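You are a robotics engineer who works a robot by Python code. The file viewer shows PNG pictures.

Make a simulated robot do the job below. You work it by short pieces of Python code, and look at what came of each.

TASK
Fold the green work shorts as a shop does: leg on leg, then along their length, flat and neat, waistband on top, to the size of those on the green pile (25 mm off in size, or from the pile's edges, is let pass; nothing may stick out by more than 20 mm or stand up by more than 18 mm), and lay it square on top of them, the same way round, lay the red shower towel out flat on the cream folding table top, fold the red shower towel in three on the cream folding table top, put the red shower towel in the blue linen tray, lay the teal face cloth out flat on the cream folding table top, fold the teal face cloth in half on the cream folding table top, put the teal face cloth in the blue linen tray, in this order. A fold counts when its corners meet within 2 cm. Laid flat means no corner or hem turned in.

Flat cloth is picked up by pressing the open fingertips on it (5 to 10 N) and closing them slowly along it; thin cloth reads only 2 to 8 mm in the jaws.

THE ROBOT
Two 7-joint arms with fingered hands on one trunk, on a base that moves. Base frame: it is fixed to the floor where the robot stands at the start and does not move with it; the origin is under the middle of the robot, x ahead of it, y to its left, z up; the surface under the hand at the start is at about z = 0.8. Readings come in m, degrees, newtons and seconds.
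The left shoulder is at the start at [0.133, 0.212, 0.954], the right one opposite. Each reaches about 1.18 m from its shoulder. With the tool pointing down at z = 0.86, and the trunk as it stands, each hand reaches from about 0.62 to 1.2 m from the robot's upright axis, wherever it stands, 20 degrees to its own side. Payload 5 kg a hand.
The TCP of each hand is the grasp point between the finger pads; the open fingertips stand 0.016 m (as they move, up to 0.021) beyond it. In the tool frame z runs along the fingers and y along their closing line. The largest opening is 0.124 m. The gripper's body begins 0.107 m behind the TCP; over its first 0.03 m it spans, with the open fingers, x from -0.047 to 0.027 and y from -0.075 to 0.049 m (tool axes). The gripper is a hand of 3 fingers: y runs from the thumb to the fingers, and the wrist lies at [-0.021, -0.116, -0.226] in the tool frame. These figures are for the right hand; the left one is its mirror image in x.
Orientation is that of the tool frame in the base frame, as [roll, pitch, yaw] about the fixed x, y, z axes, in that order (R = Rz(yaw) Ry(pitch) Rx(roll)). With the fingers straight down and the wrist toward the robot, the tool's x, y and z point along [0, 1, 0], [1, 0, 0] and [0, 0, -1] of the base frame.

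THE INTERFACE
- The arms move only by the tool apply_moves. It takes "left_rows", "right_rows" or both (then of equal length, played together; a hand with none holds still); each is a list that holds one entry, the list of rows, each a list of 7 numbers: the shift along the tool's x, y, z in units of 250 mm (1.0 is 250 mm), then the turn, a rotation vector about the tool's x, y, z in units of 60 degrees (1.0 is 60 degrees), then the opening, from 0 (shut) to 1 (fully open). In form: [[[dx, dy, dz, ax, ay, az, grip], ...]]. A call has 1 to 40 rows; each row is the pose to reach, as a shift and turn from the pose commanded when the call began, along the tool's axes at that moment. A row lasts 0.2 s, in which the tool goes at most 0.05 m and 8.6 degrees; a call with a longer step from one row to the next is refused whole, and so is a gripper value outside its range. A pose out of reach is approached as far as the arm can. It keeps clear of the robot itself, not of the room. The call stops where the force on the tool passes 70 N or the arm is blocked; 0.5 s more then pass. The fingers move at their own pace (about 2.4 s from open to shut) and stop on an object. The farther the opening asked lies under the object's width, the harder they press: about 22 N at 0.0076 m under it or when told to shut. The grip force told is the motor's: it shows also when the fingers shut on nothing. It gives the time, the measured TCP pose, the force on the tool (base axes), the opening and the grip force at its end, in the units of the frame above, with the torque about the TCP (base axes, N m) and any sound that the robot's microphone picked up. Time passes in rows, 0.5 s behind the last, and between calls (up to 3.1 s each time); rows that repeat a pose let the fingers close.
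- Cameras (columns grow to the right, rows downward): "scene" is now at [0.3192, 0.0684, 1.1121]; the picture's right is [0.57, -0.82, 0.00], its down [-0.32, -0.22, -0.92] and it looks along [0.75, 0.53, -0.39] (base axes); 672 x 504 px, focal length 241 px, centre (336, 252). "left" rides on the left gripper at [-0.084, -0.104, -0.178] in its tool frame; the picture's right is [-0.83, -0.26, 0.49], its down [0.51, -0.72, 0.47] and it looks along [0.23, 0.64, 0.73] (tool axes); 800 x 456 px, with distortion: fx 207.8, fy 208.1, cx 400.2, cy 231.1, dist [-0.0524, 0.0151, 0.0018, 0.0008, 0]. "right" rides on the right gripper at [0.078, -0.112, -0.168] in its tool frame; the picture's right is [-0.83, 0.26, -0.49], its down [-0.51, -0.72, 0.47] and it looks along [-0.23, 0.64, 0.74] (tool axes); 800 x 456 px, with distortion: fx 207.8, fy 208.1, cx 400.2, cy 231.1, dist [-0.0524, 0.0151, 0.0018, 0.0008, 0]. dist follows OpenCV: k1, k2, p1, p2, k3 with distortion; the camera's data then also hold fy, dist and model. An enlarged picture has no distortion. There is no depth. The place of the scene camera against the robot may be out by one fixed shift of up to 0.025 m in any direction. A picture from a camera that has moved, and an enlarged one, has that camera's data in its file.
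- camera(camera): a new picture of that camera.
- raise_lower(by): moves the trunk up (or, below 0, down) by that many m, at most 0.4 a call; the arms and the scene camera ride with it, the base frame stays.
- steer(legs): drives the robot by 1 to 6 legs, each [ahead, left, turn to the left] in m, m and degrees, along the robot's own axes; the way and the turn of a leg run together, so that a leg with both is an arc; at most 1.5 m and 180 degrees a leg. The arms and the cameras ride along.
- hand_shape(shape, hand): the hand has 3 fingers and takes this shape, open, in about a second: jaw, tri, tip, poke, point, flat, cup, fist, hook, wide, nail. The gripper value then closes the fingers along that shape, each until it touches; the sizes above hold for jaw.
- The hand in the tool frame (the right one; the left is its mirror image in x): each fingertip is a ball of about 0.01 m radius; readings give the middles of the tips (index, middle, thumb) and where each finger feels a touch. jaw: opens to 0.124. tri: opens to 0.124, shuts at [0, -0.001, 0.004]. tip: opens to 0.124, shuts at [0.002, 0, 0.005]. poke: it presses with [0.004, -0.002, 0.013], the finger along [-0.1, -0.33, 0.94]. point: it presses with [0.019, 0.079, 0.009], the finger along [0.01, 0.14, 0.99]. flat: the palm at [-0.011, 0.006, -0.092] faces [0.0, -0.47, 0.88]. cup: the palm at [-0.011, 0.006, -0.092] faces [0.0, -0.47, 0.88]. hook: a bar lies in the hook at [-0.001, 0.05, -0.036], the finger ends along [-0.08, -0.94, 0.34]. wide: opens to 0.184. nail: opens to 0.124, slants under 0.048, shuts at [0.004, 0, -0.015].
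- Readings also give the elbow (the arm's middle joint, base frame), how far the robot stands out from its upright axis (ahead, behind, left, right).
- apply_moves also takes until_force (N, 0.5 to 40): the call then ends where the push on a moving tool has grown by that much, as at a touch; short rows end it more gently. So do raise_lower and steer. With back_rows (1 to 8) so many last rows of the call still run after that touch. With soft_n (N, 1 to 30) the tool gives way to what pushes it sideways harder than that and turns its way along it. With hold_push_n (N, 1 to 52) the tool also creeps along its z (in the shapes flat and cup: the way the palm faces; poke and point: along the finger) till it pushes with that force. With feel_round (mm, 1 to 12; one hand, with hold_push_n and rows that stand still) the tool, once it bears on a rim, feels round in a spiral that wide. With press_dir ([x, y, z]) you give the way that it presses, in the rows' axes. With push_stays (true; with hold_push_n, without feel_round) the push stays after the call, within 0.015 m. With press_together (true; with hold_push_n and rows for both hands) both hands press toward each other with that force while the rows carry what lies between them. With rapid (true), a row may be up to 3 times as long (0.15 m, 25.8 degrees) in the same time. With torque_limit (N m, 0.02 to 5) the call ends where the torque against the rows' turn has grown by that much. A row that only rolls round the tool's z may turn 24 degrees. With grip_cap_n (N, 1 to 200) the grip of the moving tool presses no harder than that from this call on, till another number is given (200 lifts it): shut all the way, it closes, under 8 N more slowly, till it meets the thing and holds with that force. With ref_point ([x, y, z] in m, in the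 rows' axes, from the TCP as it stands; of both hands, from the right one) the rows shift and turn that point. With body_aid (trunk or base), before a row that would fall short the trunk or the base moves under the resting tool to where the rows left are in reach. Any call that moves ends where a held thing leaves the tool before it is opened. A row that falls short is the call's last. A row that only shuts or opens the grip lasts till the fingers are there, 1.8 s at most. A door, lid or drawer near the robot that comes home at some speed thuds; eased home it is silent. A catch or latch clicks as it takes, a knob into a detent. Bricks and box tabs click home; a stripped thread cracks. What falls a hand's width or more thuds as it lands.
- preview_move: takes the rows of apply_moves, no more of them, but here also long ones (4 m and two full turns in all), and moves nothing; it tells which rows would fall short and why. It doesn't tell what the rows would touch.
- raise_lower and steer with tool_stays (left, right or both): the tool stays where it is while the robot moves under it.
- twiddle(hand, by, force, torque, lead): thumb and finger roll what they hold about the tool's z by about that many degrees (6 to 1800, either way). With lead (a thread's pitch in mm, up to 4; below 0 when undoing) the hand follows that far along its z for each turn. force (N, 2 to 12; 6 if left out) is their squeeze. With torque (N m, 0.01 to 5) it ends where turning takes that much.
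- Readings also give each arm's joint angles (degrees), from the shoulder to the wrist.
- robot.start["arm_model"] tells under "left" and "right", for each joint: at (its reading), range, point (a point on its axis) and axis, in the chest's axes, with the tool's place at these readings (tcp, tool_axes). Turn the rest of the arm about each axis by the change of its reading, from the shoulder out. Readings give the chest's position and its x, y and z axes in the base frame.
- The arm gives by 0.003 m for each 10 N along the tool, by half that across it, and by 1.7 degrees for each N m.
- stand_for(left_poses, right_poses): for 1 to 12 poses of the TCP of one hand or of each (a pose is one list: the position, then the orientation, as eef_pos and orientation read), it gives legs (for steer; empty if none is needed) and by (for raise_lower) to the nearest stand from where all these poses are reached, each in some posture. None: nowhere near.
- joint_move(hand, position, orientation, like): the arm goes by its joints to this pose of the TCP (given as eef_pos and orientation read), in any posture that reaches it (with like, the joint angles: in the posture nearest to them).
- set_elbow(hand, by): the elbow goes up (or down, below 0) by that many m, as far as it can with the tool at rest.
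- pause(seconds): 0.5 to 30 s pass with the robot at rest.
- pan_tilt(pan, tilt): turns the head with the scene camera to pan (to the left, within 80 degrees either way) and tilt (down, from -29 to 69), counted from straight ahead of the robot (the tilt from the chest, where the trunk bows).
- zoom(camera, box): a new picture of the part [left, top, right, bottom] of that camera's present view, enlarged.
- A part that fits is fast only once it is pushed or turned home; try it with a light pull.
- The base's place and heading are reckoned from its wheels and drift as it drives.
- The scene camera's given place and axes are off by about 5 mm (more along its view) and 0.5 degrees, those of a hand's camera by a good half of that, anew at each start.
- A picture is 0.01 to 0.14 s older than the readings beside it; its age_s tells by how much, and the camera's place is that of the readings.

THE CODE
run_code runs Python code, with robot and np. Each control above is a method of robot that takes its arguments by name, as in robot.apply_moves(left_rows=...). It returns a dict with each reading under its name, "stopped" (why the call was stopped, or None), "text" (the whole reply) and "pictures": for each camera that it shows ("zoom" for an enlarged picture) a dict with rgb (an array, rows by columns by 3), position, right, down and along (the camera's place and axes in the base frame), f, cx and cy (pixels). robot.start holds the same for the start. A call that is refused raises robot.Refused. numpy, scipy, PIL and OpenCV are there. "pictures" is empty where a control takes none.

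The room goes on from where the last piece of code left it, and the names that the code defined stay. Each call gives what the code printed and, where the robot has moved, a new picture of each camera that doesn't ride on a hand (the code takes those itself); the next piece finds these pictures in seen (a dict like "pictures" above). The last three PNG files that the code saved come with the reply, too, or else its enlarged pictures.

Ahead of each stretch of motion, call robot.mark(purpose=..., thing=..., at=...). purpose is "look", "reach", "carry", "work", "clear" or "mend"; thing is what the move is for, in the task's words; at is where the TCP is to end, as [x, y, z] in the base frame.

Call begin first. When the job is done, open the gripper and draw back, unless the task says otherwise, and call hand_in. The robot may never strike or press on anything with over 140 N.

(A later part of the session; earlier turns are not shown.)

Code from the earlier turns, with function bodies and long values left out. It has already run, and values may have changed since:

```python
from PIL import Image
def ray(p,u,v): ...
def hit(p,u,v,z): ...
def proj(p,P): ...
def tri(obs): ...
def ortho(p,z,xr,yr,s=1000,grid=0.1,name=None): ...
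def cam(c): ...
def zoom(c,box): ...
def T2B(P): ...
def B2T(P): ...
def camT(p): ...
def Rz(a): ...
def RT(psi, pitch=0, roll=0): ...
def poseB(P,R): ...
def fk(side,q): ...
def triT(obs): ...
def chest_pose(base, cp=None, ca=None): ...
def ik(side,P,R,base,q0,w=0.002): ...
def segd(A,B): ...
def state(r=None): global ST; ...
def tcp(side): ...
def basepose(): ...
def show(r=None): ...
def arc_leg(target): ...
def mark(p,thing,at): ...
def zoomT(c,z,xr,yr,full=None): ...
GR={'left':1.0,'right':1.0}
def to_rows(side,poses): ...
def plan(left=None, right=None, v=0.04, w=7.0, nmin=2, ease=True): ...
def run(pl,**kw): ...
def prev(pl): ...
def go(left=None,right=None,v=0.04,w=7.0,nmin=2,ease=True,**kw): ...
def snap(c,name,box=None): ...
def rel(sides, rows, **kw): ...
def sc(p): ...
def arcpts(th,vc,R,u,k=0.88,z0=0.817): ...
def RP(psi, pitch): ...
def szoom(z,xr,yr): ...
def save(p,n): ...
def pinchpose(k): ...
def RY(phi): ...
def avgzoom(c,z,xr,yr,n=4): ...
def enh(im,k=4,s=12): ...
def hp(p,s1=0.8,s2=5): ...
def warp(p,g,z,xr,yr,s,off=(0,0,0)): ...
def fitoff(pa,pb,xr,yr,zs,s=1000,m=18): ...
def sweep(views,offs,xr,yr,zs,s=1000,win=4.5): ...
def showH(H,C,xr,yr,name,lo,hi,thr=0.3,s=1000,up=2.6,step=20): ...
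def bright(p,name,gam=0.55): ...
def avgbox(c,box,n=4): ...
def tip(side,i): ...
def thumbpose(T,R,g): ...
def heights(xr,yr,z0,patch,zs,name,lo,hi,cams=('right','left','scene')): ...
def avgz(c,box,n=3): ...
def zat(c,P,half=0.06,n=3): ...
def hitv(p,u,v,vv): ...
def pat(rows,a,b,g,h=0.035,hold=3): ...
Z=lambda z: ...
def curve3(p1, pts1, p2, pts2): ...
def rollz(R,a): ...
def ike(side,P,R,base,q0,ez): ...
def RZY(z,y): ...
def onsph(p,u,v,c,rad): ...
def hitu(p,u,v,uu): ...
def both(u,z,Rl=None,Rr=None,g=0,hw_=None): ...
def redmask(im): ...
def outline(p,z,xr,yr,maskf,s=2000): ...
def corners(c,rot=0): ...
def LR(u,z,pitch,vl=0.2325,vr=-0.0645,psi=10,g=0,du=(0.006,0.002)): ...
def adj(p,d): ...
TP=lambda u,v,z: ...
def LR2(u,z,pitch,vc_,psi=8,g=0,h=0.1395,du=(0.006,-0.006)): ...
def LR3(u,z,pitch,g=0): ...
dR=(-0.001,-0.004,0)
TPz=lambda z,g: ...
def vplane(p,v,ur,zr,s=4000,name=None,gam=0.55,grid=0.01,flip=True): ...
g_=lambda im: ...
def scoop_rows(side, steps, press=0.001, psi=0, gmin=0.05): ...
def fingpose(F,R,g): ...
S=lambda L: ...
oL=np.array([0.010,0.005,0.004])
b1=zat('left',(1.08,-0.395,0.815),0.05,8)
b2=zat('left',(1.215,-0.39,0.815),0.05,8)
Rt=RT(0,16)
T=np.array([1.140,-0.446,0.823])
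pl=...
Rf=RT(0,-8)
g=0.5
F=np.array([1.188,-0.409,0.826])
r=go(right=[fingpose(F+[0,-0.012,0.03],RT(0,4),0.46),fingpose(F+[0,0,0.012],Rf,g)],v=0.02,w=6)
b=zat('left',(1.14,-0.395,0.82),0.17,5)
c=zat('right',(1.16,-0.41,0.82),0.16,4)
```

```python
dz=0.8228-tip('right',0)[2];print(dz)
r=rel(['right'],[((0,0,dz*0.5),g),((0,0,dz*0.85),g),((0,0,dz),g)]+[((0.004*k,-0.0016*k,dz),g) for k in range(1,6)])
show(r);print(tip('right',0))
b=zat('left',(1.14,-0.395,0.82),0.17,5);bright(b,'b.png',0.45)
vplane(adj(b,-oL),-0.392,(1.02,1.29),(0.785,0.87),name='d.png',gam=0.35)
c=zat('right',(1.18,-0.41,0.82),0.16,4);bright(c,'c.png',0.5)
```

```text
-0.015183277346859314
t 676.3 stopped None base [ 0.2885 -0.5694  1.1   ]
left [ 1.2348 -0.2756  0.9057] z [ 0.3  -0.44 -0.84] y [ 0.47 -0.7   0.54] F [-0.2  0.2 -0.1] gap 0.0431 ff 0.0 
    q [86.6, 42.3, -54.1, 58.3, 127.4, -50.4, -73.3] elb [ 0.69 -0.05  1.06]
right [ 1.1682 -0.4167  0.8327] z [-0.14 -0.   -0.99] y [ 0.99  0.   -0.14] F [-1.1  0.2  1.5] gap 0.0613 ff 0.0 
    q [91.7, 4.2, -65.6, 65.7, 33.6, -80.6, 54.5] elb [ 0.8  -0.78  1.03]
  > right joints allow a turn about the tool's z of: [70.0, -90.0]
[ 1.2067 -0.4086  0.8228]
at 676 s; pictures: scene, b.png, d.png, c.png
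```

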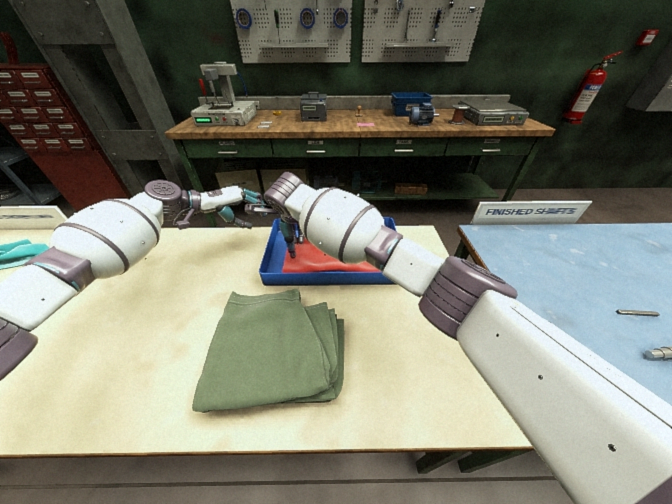

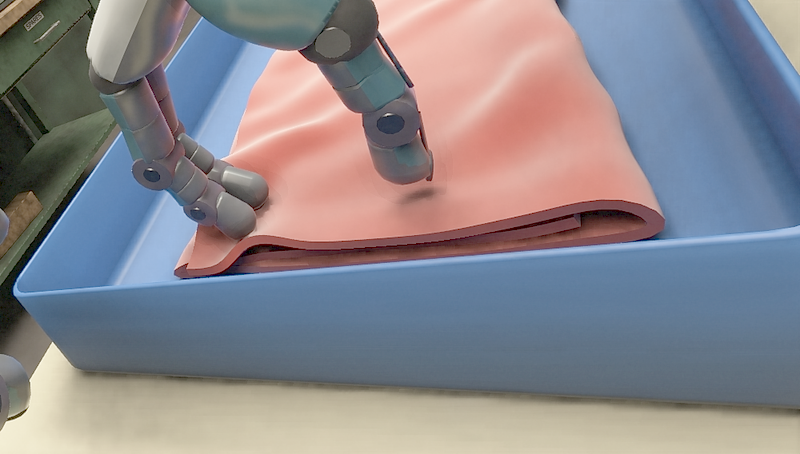

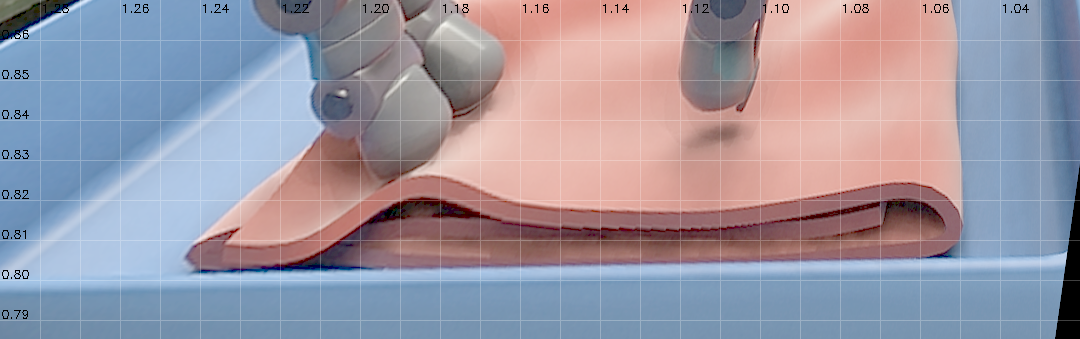

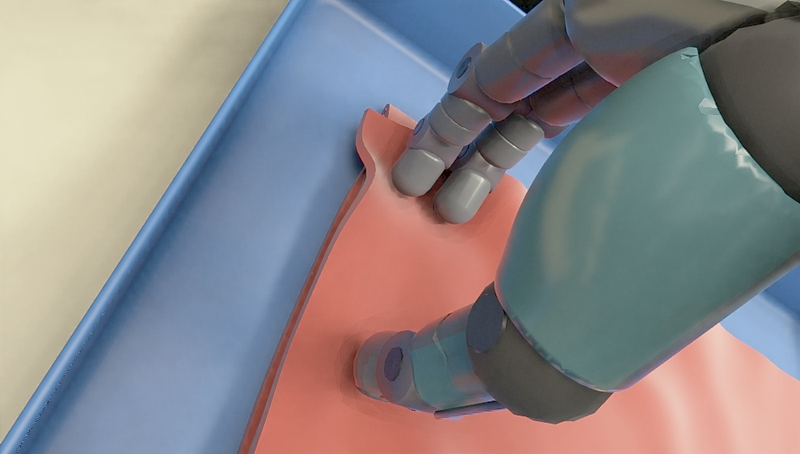

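```python
mark('clear','red shower towel',(1.17,-0.42,0.885))
r=rel(['right'],[((0.001,0,0.004),g),((0.002,0,0.012),g),((0.001,0,0.028),g),((0,0,0.045),g)])
b=zat('left',(1.14,-0.395,0.82),0.17,5);bright(b,'b.png',0.45)
vplane(adj(b,-oL),-0.392,(1.02,1.29),(0.785,0.87),name='d.png',gam=0.35)
c=zat('right',(1.16,-0.41,0.82),0.2,4);bright(c,'c.png',0.5)
```

```text
at 678 s; pictures: scene, b.png, d.png, c.png
```

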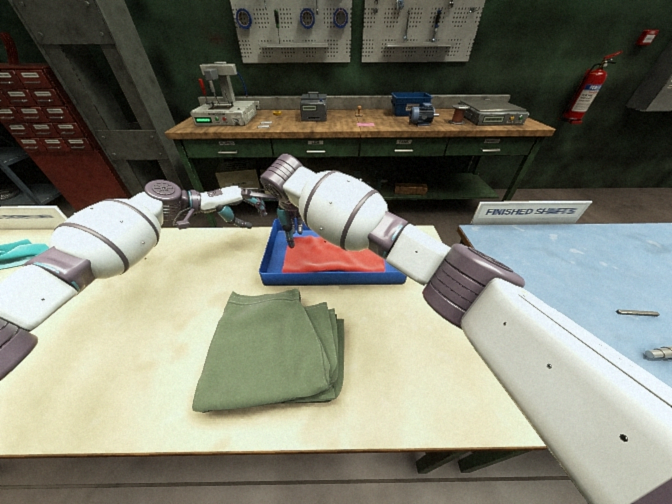

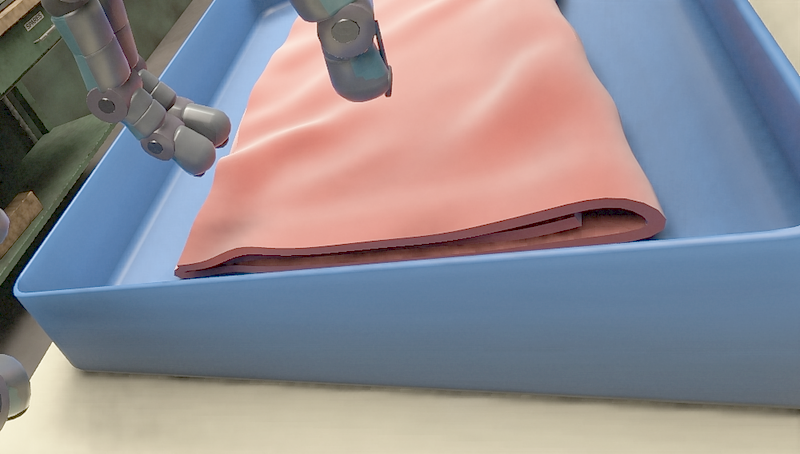

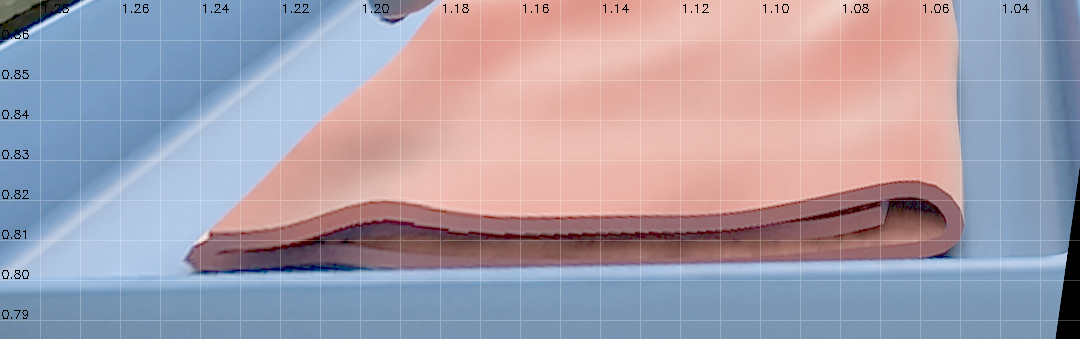

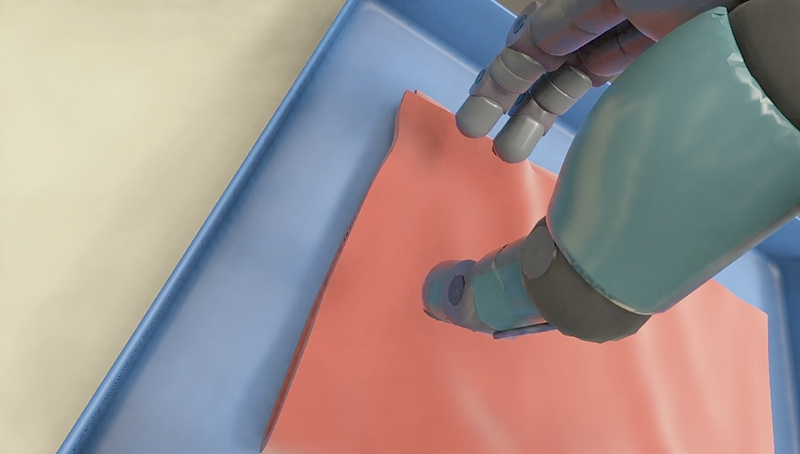

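```python
mark('reach','teal face cloth',(1.05,0.22,1.02))
r=go(left=[((1.18,-0.27,0.97),RT(-35,20),0.34),((1.06,-0.27,1.02),RT(0,0),0.3)],right=[((1.13,-0.55,0.97),RT(0,-3),0.4),((1.06,-0.86,1.02),RT(0,0),0.3)],v=0.045)
c=zat('right',(1.15,-0.70,0.82),0.17,4);bright(c,'c.png',0.5)
a=zat('scene',(1.15,-0.55,0.82),0.26,5);bright(a,'a.png',0.7)
r=robot.steer(legs=[arc_leg((0.285,0.50,0))]);show(r)
```

```text
t 690.2 stopped None base [0.292  0.4861 0.    ]
left [1.0665 0.775  1.0203] z [-0. -0. -1.] y [ 1.   -0.01 -0.  ] F [-0.1 -0.1  0.2] gap 0.038 ff 0.0 
    q [112.0, 61.2, -81.0, 109.1, 60.9, -69.7, 50.8] elb [0.63 1.1  1.21]
right [1.0598 0.1852 1.0194] z [-0.  0. -1.] y [ 1.   -0.01 -0.  ] F [0.3 0.2 0.1] gap 0.0391 ff 0.0 
    q [86.3, 56.0, -47.4, 110.0, 52.7, -83.3, 42.9] elb [ 0.63 -0.11  1.1 ]
at 690 s; pictures: scene, c.png, a.png
```

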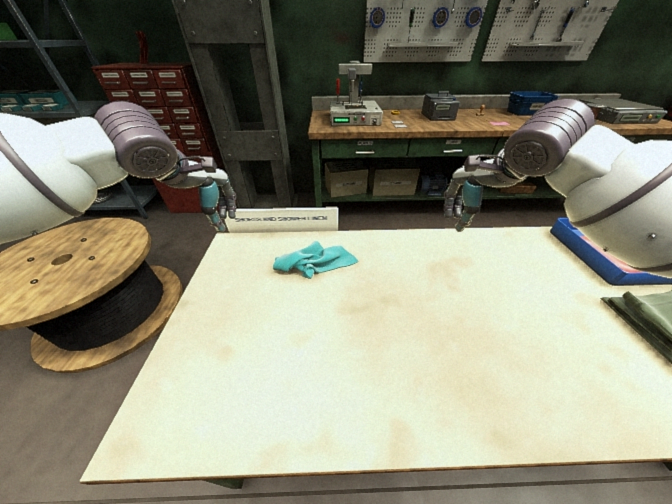

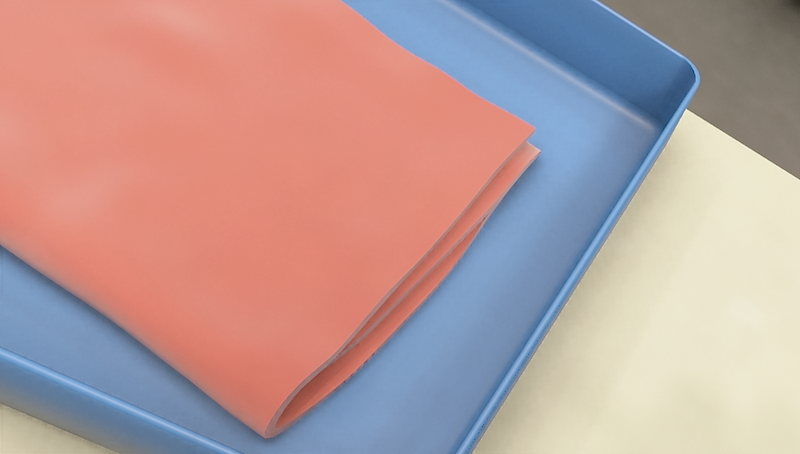

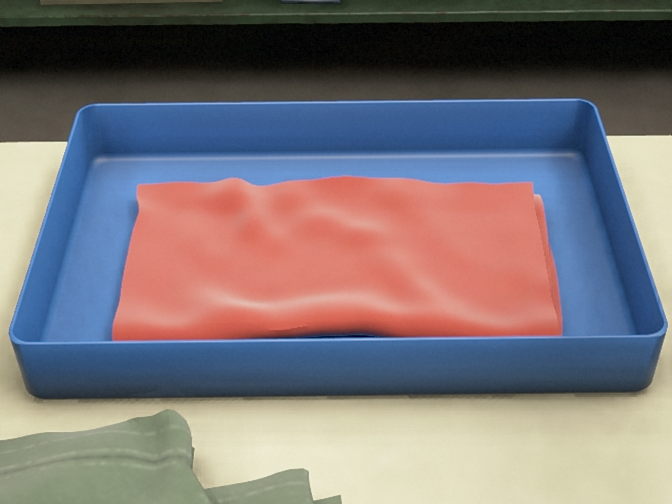

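```python
a=zat('scene',(1.15,0.55,0.81),0.19,6);bright(a,'a.png',0.8)
b=zat('left',(1.15,0.55,0.81),0.2,5);bright(b,'b.png',0.7)
c=zat('right',(1.15,0.55,0.81),0.2,5);bright(c,'c.png',0.7)
```

```text
at 690 s; pictures: a.png, b.png, c.png
```

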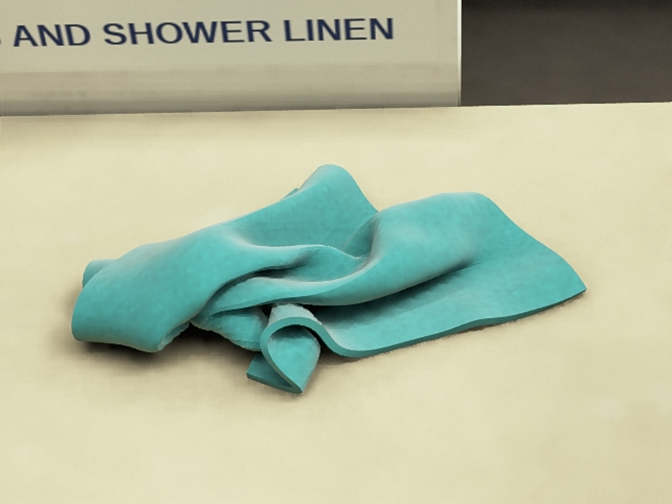

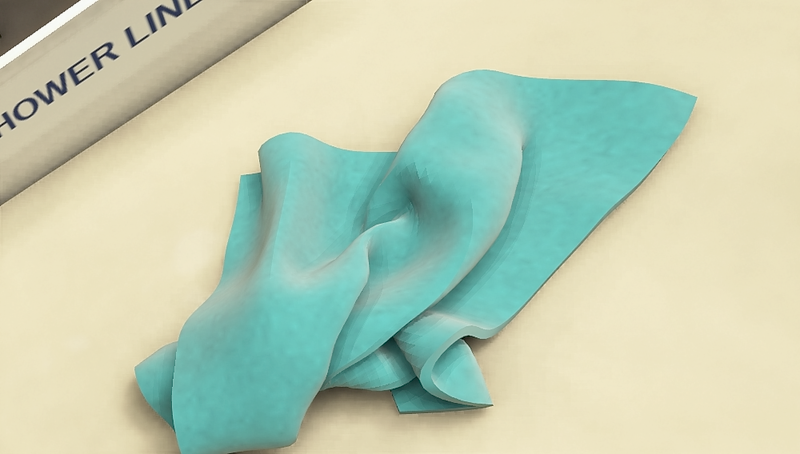

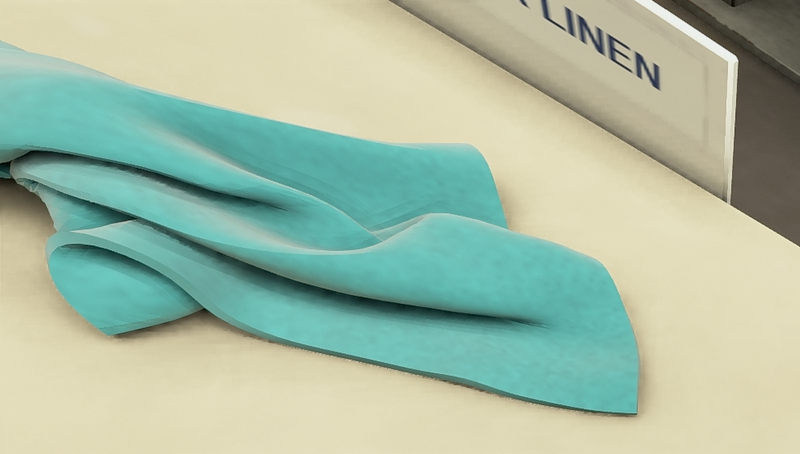

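```python
xr=(1.0,1.3);yr=(0.32,0.76)
for p,n in((a,'a.png'),(adj(b,-oL),'b.png'),(adj(c,dR),'c.png')):
    Image.fromarray(ortho(p,0.804,xr,yr,s=2000,grid=0.02)).save(n)
print(tri([(a,586,290),(adj(b,-oL),697,97),(adj(c,dR),637,412)]))
print('own right',hit(c,637,412,0.804),'own left',hit(b,697,97,0.808),'scene',hit(a,586,290,0.804))
```

```text
(array([1.1306, 0.4086, 0.7974]), [0.0009, 0.0016, 0.0009])
own right [1.1291 0.4093 0.804 ] own left [1.136  0.4186 0.808 ] scene [1.125  0.4096 0.804 ]
at 690 s; pictures: a.png, b.png, c.png
```

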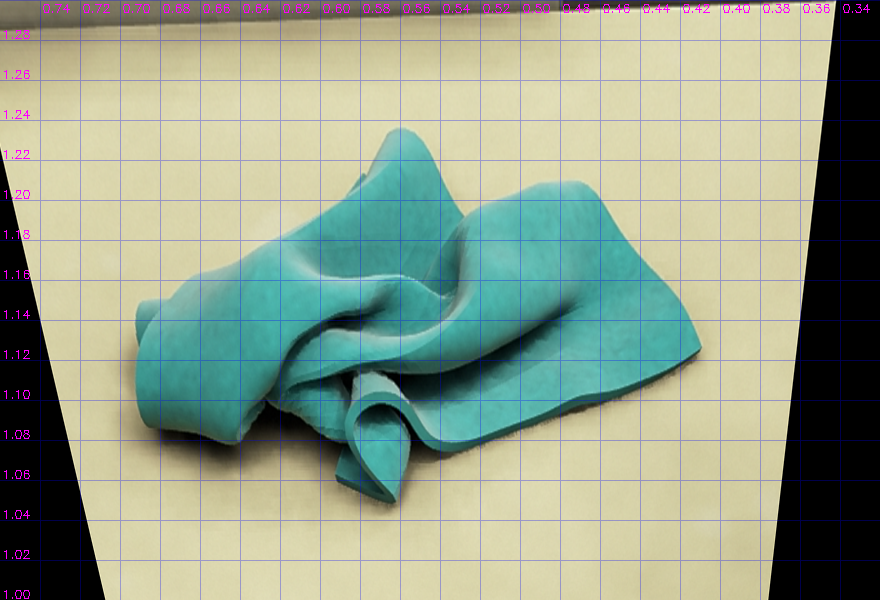

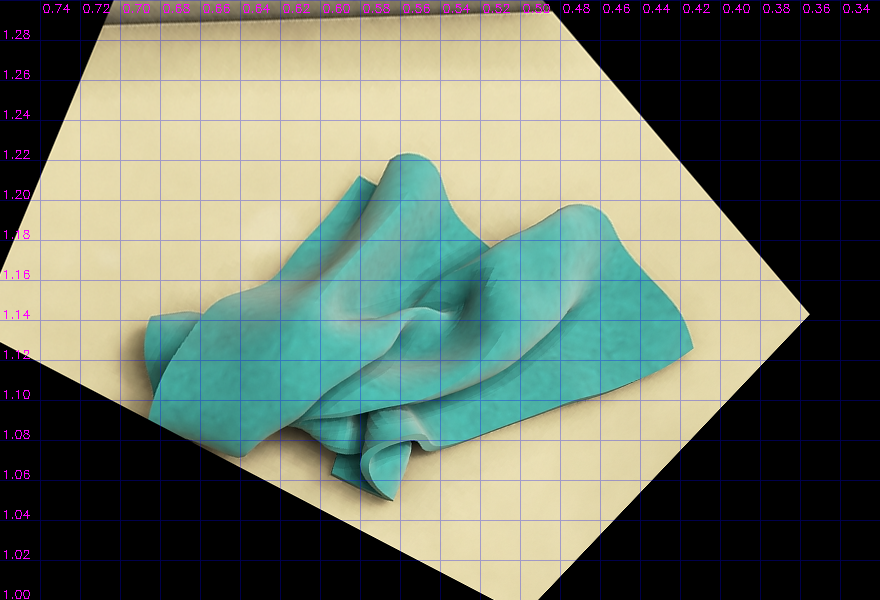

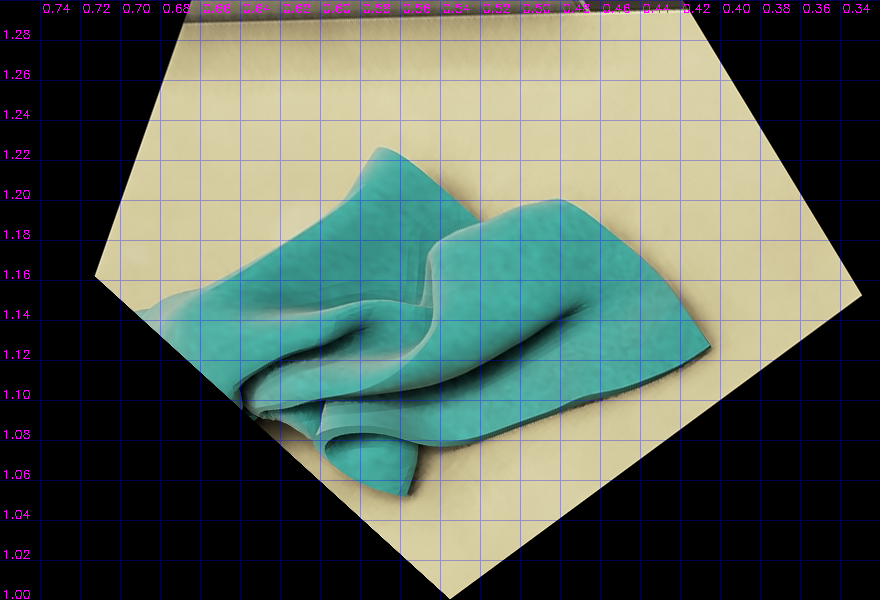

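```python
Rr=RT(35,7);g0=0.21
Pp=np.array([1.129,0.436,0.818])
mark('reach','teal face cloth',Pp)
pl=plan(right=[(Pp+[-0.015,-0.05,0.09],RT(25,5),0.25),(Pp+[0,0,0.03],Rr,g0)],v=0.04)
r=prev(pl)
r=run(pl);show(r)
for i in range(3): print(tip('right',i))
c=zat('right',(1.13,0.435,0.805),0.07,4);bright(c,'c.png',0.7)
Image.fromarray(ortho(c,0.804,(1.07,1.21),(0.37,0.52),s=5000,grid=0.01)).save('d.png')
b=zat('left',(1.13,0.435,0.815),0.08,4);bright(b,'b.png',0.7)
```

```text
rows 10 every row is in reach
right fingertips at the last pose, as now bent (base frame): [[0.928, 0.816, 0.847], [0.947, 0.802, 0.847], [0.901, 0.765, 0.842]]
t 692.6 stopped None base [0.2921 0.4863 0.    ]
left [1.0665 0.7755 1.0203] z [-0. -0. -1.] y [ 1.   -0.01 -0.  ] F [-0.2  0.2  0.2] gap 0.038 ff 0.1 
    q [112.1, 61.2, -80.9, 109.1, 60.9, -69.8, 50.7] elb [0.63 1.1  1.21]
right [1.1288 0.4359 0.8478] z [ 0.1   0.06 -0.99] y [0.81 0.57 0.11] F [0.3 0.1 0. ] gap 0.0274 ff 0.1 
    q [81.6, 34.2, -58.4, 93.6, 49.6, -57.4, 16.0] elb [0.71 0.03 1.  ]
  > right joints allow a turn about the tool's z of: [100.0, -170.0]
[1.1417 0.4556 0.8465]
[1.1561 0.4368 0.8456]
[1.1105 0.4228 0.8419]
at 693 s; pictures: scene, c.png, d.png, b.png
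```

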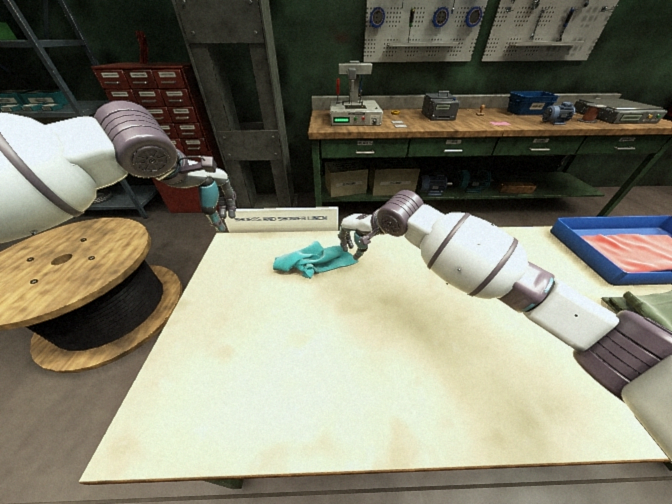

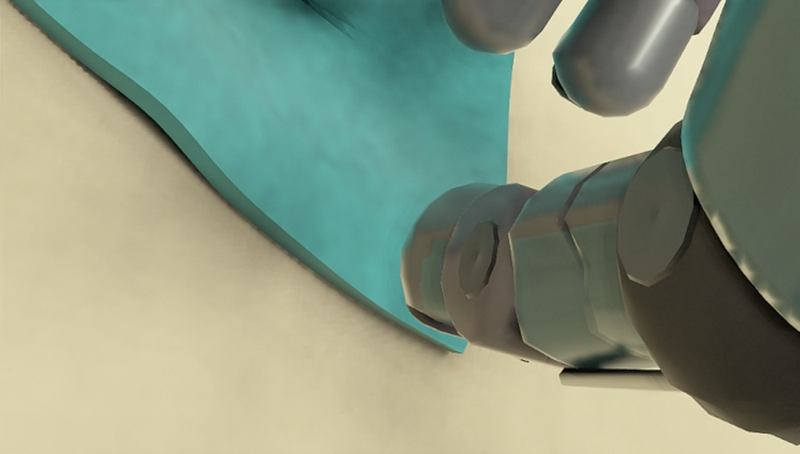

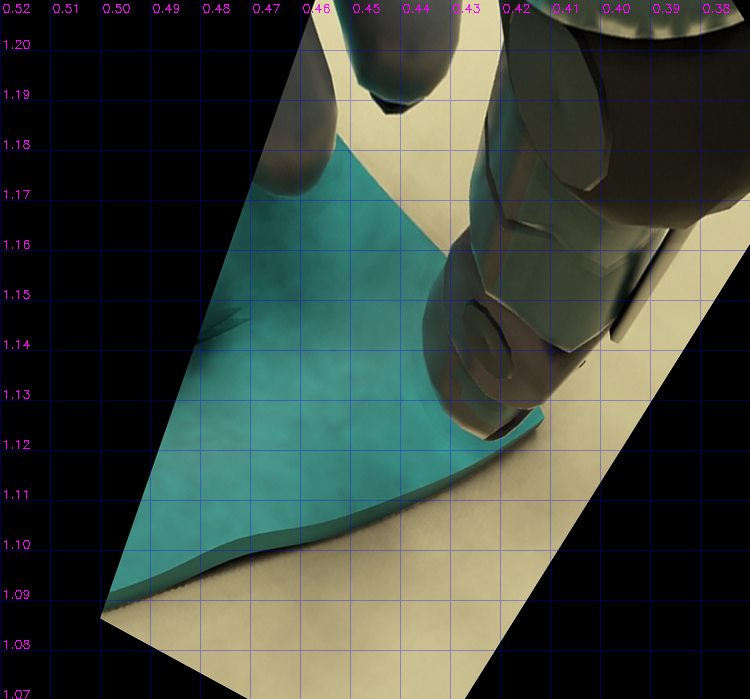

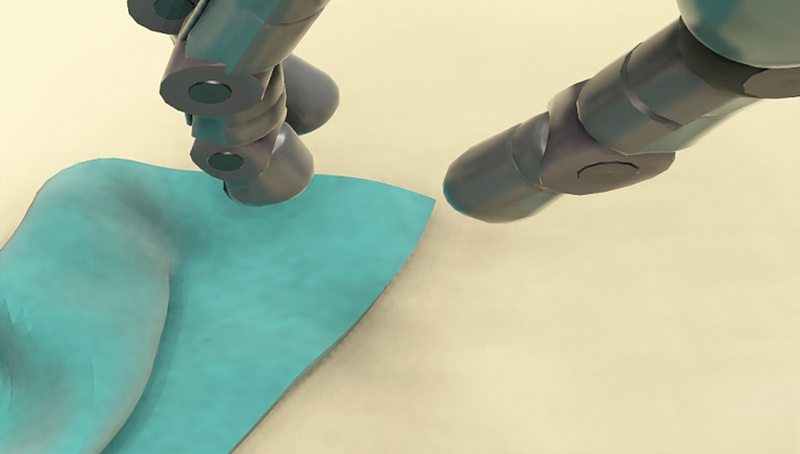

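```python
r=go(right=[((1.125,0.434,0.826),Rr,g0)],v=0.012)
r=rel(['right'],[((0,0,-0.004*k),g0) for k in range(1,6)],until_force=5)
show(r)
for i in range(3): print(tip('right',i))
c=zat('right',(1.13,0.435,0.805),0.07,4);bright(c,'c.png',0.7)
b=zat('left',(1.13,0.435,0.815),0.08,4);bright(b,'b.png',0.7)
```

```text
t 694.9 stopped stopped in row 4 (right hand): the force on the tool changed by as much as was asked; the commanded pose now lies on the row's line, as far along as the tool got base [0.2921 0.4863 0.1   ]
left [1.0665 0.7756 1.0202] z [-0. -0. -1.] y [ 1.   -0.01 -0.  ] F [-0.1  0.   0.3] gap 0.038 ff 0.1 
    q [112.0, 61.2, -81.0, 109.1, 60.9, -69.7, 50.8] elb [0.63 1.1  1.21]
right [1.1251 0.4347 0.8171] z [ 0.1   0.07 -0.99] y [0.81 0.57 0.13] F [-0.  -0.1  0.3] gap 0.0275 ff 0.1 
    q [79.4, 34.5, -59.3, 92.9, 48.1, -54.0, 16.2] elb [0.7  0.03 0.99]
  > right_touch: [-, -, [0.0054, -0.0283, 0.0159]]
  > right joints allow a turn about the tool's z of: [160.0, -170.0]
  > stopped in row 4 (right hand): the force on the tool changed by as much as was asked; the commanded pose now lies on the row's line, as far along as the tool got
[1.1382 0.4543 0.8161]
[1.1525 0.4355 0.8152]
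[1.1064 0.4211 0.811 ]
at 695 s; pictures: scene, c.png, b.png
```

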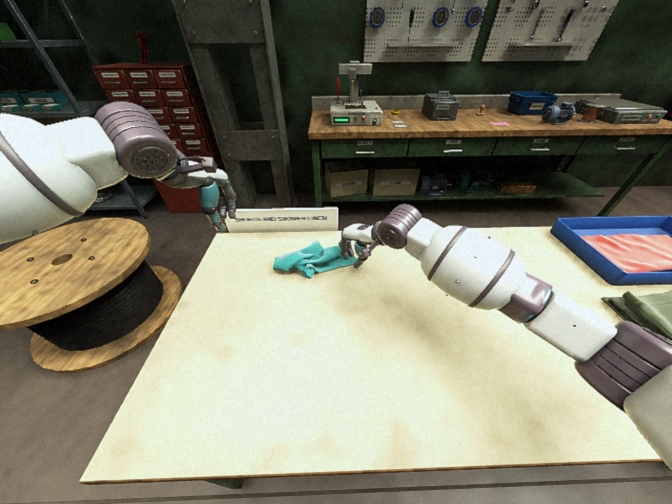

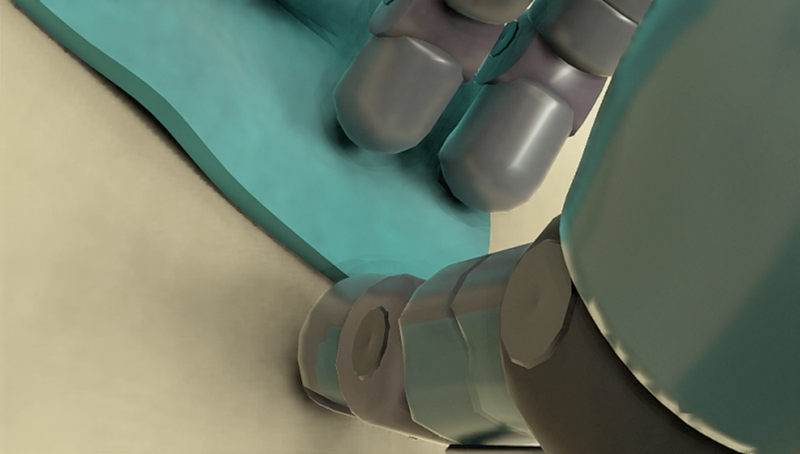

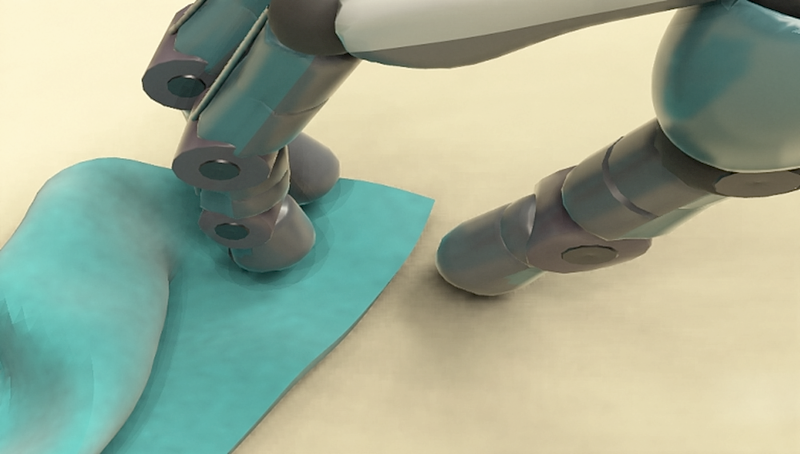

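```python
def scoopT_rows(side,steps,press=0.003,psi=0,gmin=0.03):
    # thumb outside; the fingertips stay where they are
    P0,R0=tcp(side);g0=GR[side]
    F=P0+R0@np.array([0,0.0105+0.061*g0,0.004])-[0,0,press]
    return [(fingpose(F,RT(psi,p),max(g,gmin))[0],RT(psi,p),g) for p,g in steps]
mark('reach','teal face cloth',(1.136,0.442,0.818))
pl={'right':scoopT_rows('right',[(3,0.21),(3,0.175),(3.5,0.14),(3,0.11),(0,0.08),(-5,0.05),(-9,0.02),(-10,0.0)],press=0.0035,psi=35)}
r=run(pl);show(r)
for i in range(3): print(tip('right',i))
c=zat('right',(1.13,0.435,0.81),0.07,4);bright(c,'c.png',0.7)
b=zat('left',(1.13,0.435,0.815),0.08,4);bright(b,'b.png',0.7)
```

```text
t 696.9 stopped stopped in row 8 (right hand): the held thing left the tool; the commanded pose is now the measured one base [0.292  0.4862 0.    ]
left [1.0656 0.7747 1.0212] z [ 0. -0. -1.] y [ 1.   -0.01  0.  ] F [-0.2 -0.3  0.5] gap 0.038 ff 0.3 
    q [112.0, 61.2, -80.9, 109.1, 60.9, -69.7, 50.8] elb [0.63 1.1  1.21]
right [1.1343 0.4405 0.8183] z [-0.11 -0.07 -0.99] y [ 0.81  0.58 -0.13] F [ 0.6 -0.3  0.2] gap 0.0 ff 0.0 
    q [86.6, 28.0, -62.3, 82.8, 55.6, -68.0, 11.6] elb [0.75 0.08 1.02]
  > right joints allow a turn about the tool's z of: [160.0, -100.0]
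  > stopped in row 8 (right hand): the held thing left the tool; the commanded pose is now the measured one
[1.1358 0.4528 0.8119]
[1.1489 0.4329 0.812 ]
[1.1263 0.4346 0.8154]
at 697 s; pictures: scene, c.png, b.png
```

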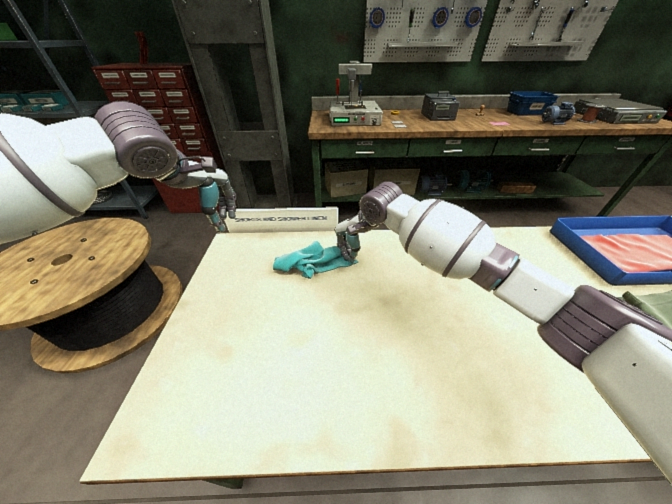

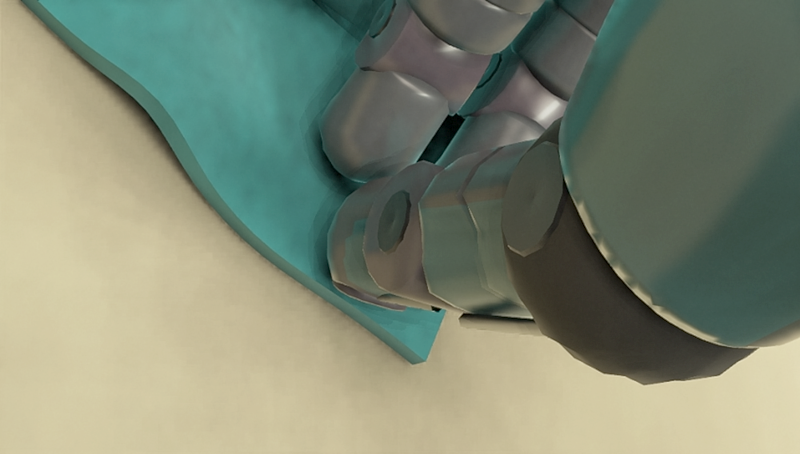

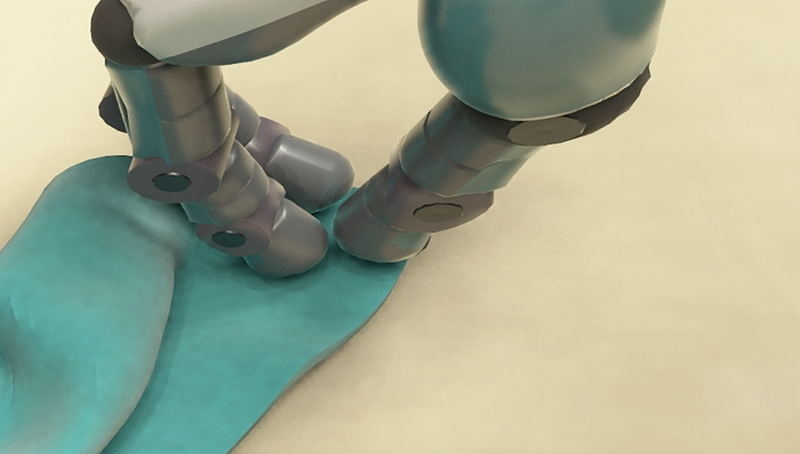

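```python
Rr=RT(32,2.5);g0=0.25
mark('mend','teal face cloth',(1.138,0.443,0.816))
r=go(right=[((1.133,0.440,0.828),RT(34,-5),0.08),((1.1275,0.4375,0.829),Rr,g0),((1.1275,0.4375,0.823),Rr,g0)],v=0.006,w=5)
r=rel(['right'],[((0,0,-0.003*k),g0) for k in range(1,5)],until_force=4)
for i in range(3): print(tip('right',i))
c=zat('right',(1.13,0.435,0.81),0.07,4);bright(c,'a.png',0.7)
d=np.array([np.cos(np.radians(32)),np.sin(np.radians(32)),0])
r=rel(['right'],[((0,0,0),g0)]*2+[(d*0.011*k/7,g0*(1-k/7)) for k in range(1,8)]+[(d*0.011,0)],hold_push_n=5)
show(r)
for i in range(3): print(tip('right',i))
c=zat('right',(1.13,0.435,0.81),0.07,4);bright(c,'c.png',0.7)
b=zat('left',(1.13,0.435,0.815),0.08,4);bright(b,'b.png',0.7)
```

```text
[1.1463 0.458  0.8112]
[1.1591 0.4383 0.8114]
[1.1068 0.4223 0.8104]
t 702.6 stopped None base [0.2921 0.4863 0.    ]
left [1.0657 0.7753 1.0208] z [-0. -0. -1.] y [ 1.   -0.01 -0.  ] F [-0.2 -0.   0.4] gap 0.038 ff 0.0 
    q [112.0, 61.2, -81.0, 109.1, 60.8, -69.7, 50.8] elb [0.63 1.1  1.21]
right [1.1372 0.4436 0.8148] z [ 0.04  0.03 -1.  ] y [0.85 0.53 0.05] F [-0.4 -1.8  7.6] gap 0.0103 ff 22.8 
    q [81.5, 31.0, -59.8, 88.9, 47.3, -59.2, 18.3] elb [0.72 0.05 0.99]
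  > right joints allow a turn about the tool's z of: [100.0, -170.0]
[1.1449 0.4584 0.8114]
[1.1555 0.4364 0.8131]
[1.1314 0.4417 0.8142]
at 703 s; pictures: scene, a.png, c.png, b.png
```

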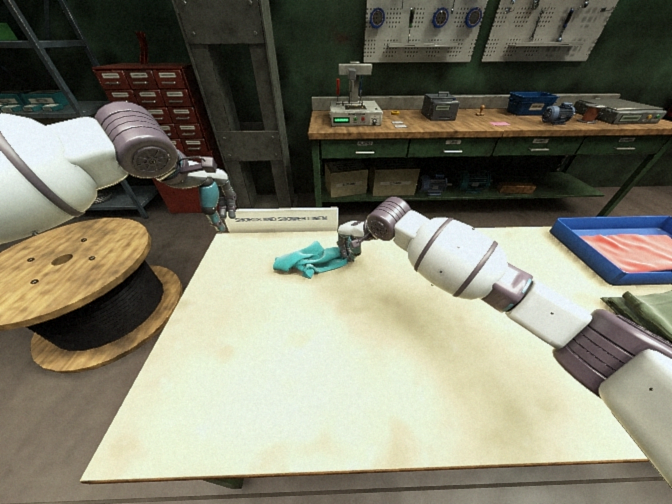

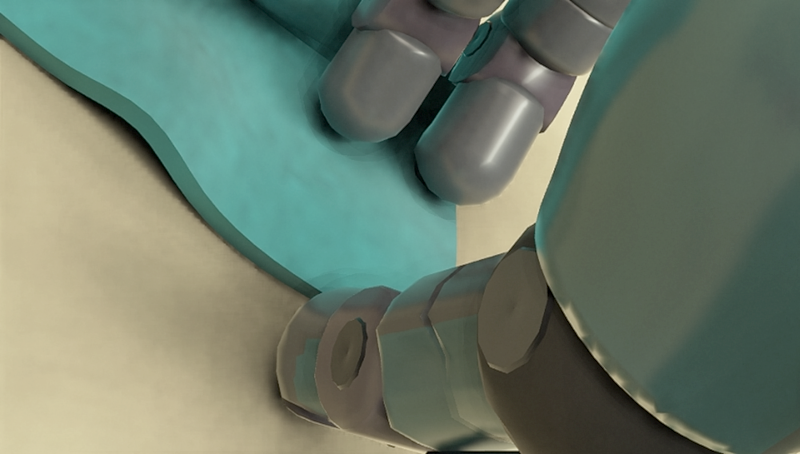

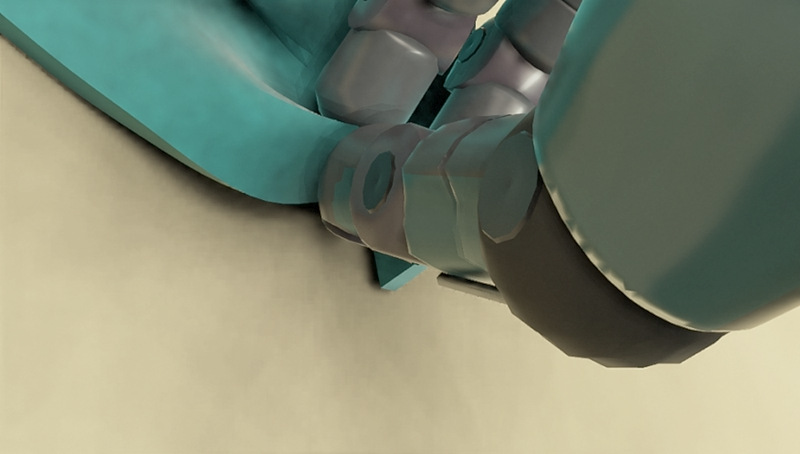

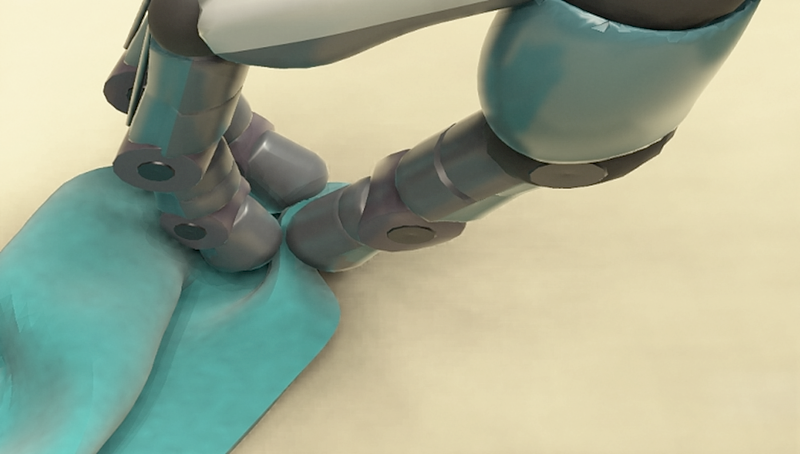

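```python
mark('carry','teal face cloth',(1.04,0.40,1.25))
P=tcp('right')[0]
pl=plan(right=[(P+[0,0.003,0.03],Rr,0),((1.125,0.47,0.98),RT(25,8),0),((1.08,0.45,1.15),RT(15,18),0),((1.04,0.40,1.25),RT(8,25),0)],v=0.035)
r=prev(pl)
r=run(pl);show(r)
r=robot.pause(seconds=1.0);state(r)
a=zat('scene',(1.04,0.42,1.05),0.33,4);bright(a,'a.png',0.8)
b=zat('left',(1.04,0.42,1.0),0.3,3);bright(b,'b.png',0.7)
c=camT(cam('right'));bright(c,'c.png',0.7)
```

```text
rows 15 every row is in reach
right fingertips at the last pose, as now bent (base frame): [[0.856, 0.741, 1.25], [0.864, 0.718, 1.249], [0.842, 0.727, 1.245]]
t 706.2 stopped None base [0.2921 0.4863 0.1   ]
left [1.0665 0.7756 1.0202] z [-0. -0. -1.] y [ 1.   -0.01 -0.  ] F [0.  0.  0.4] gap 0.038 ff 0.1 
    q [112.1, 61.2, -80.9, 109.1, 60.9, -69.8, 50.7] elb [0.63 1.1  1.21]
right [1.0418 0.4018 1.2475] z [ 0.41  0.05 -0.91] y [0.9  0.13 0.42] F [-0.4 -0.4 -0.2] gap 0.0044 ff 22.1 
    q [101.1, 36.4, -45.2, 121.0, 38.4, -94.4, 50.2] elb [0.76 0.01 1.14]
  > right joints allow a turn about the tool's z of: [110.0, -230.0]
Traceback (most recent call last):
  File "code288", line 8, in <module>
    b=zat('left',(1.04,0.42,1.0),0.3,3);bright(b,'b.png',0.7)
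  File "code109", line 8, in zat
    q=avgz(c,[cx-w,cy-h,cx+w,cy+h],n)
  File "code107", line 2, in avgz
    ps=[zoom(c,box) for _ in range(n)];p=dict(ps[0]);p['rgb']=np.mean([q['rgb'] for q in ps],0).round().astype(np.uint8);return camT(p)
        ~~~~^^^^^^^
  File "code2", line 52, in zoom
    return robot.zoom(camera=c,box=[float(b) for b in box])['pictures']['zoom']
           ~~~~~~~~~~^^^^^^^^^^^^^^^^^^^^^^^^^^^^^^^^^^^^^^
Refused: NaN is not a number from 0 to 800
at 712 s; pictures: scene, a.png
```

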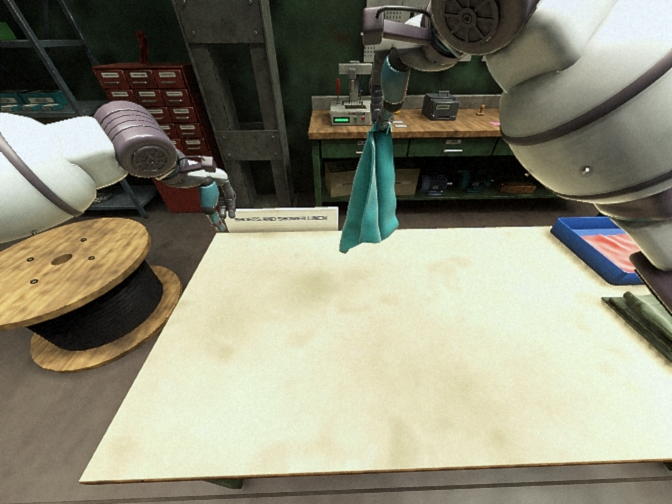

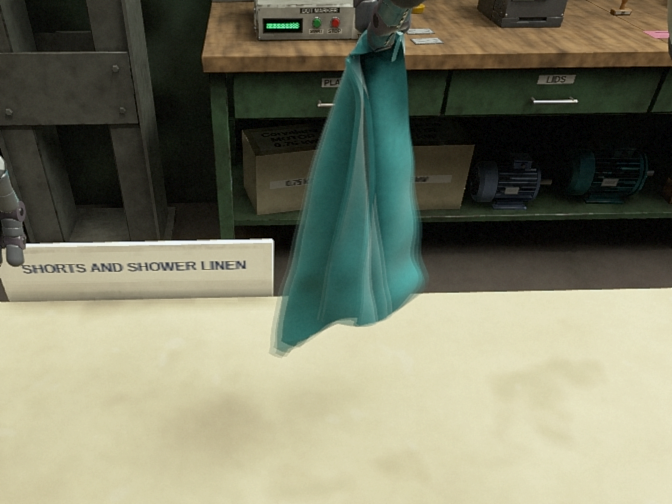

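```python
a=zat('scene',(1.04,0.42,1.05),0.3,1);bright(a,'a.png',0.6)
b=camT(cam('left'));bright(b,'b.png',0.6)
c=zat('right',(1.04,0.42,1.05),0.2,1);bright(c,'c.png',0.6)
print(a['position'],b['position'],c['position'])
```

```text
[0.5481 0.4853 1.3652] [0.9675 0.6658 1.195 ] [0.8799 0.4502 1.3306]
at 716 s; pictures: a.png, b.png, c.png
```

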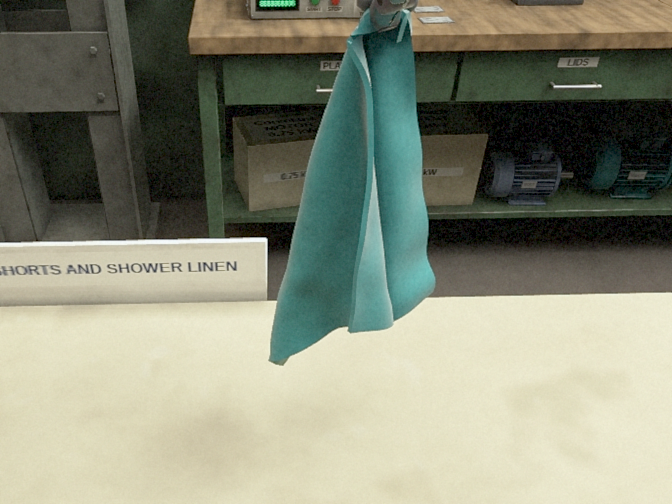

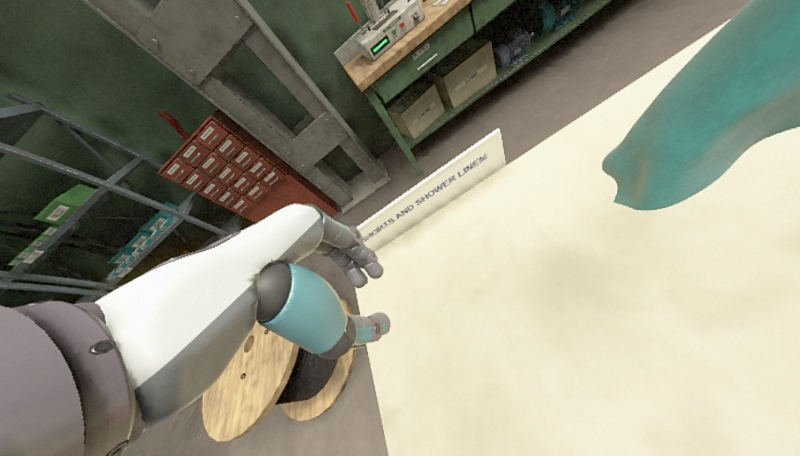

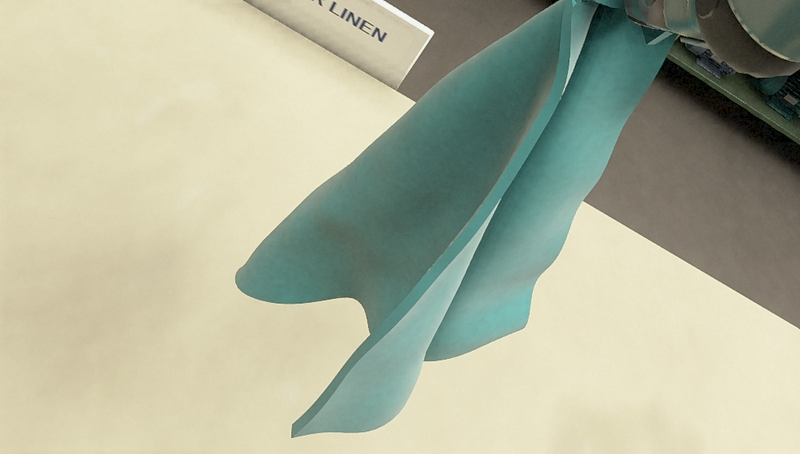

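```python
B0=tri([(a,348,332),(adj(c,dR),292,436)]);print(B0)
Bc=B0[0]
a=zat('scene',Bc+[0.01,-0.01,0.03],0.10,1);bright(a,'a.png',0.6)
c=zat('right',Bc+[0.01,-0.01,0.03],0.11,1);bright(c,'c.png',0.6)
a2=zat('scene',Bc+[0.01,-0.01,0.03],0.10,1);bright(a2,'b.png',0.6)
```

```text
(array([0.9655, 0.4121, 1.0191]), [0.0018, 0.0018])
at 716 s; pictures: a.png, c.png, b.png
```

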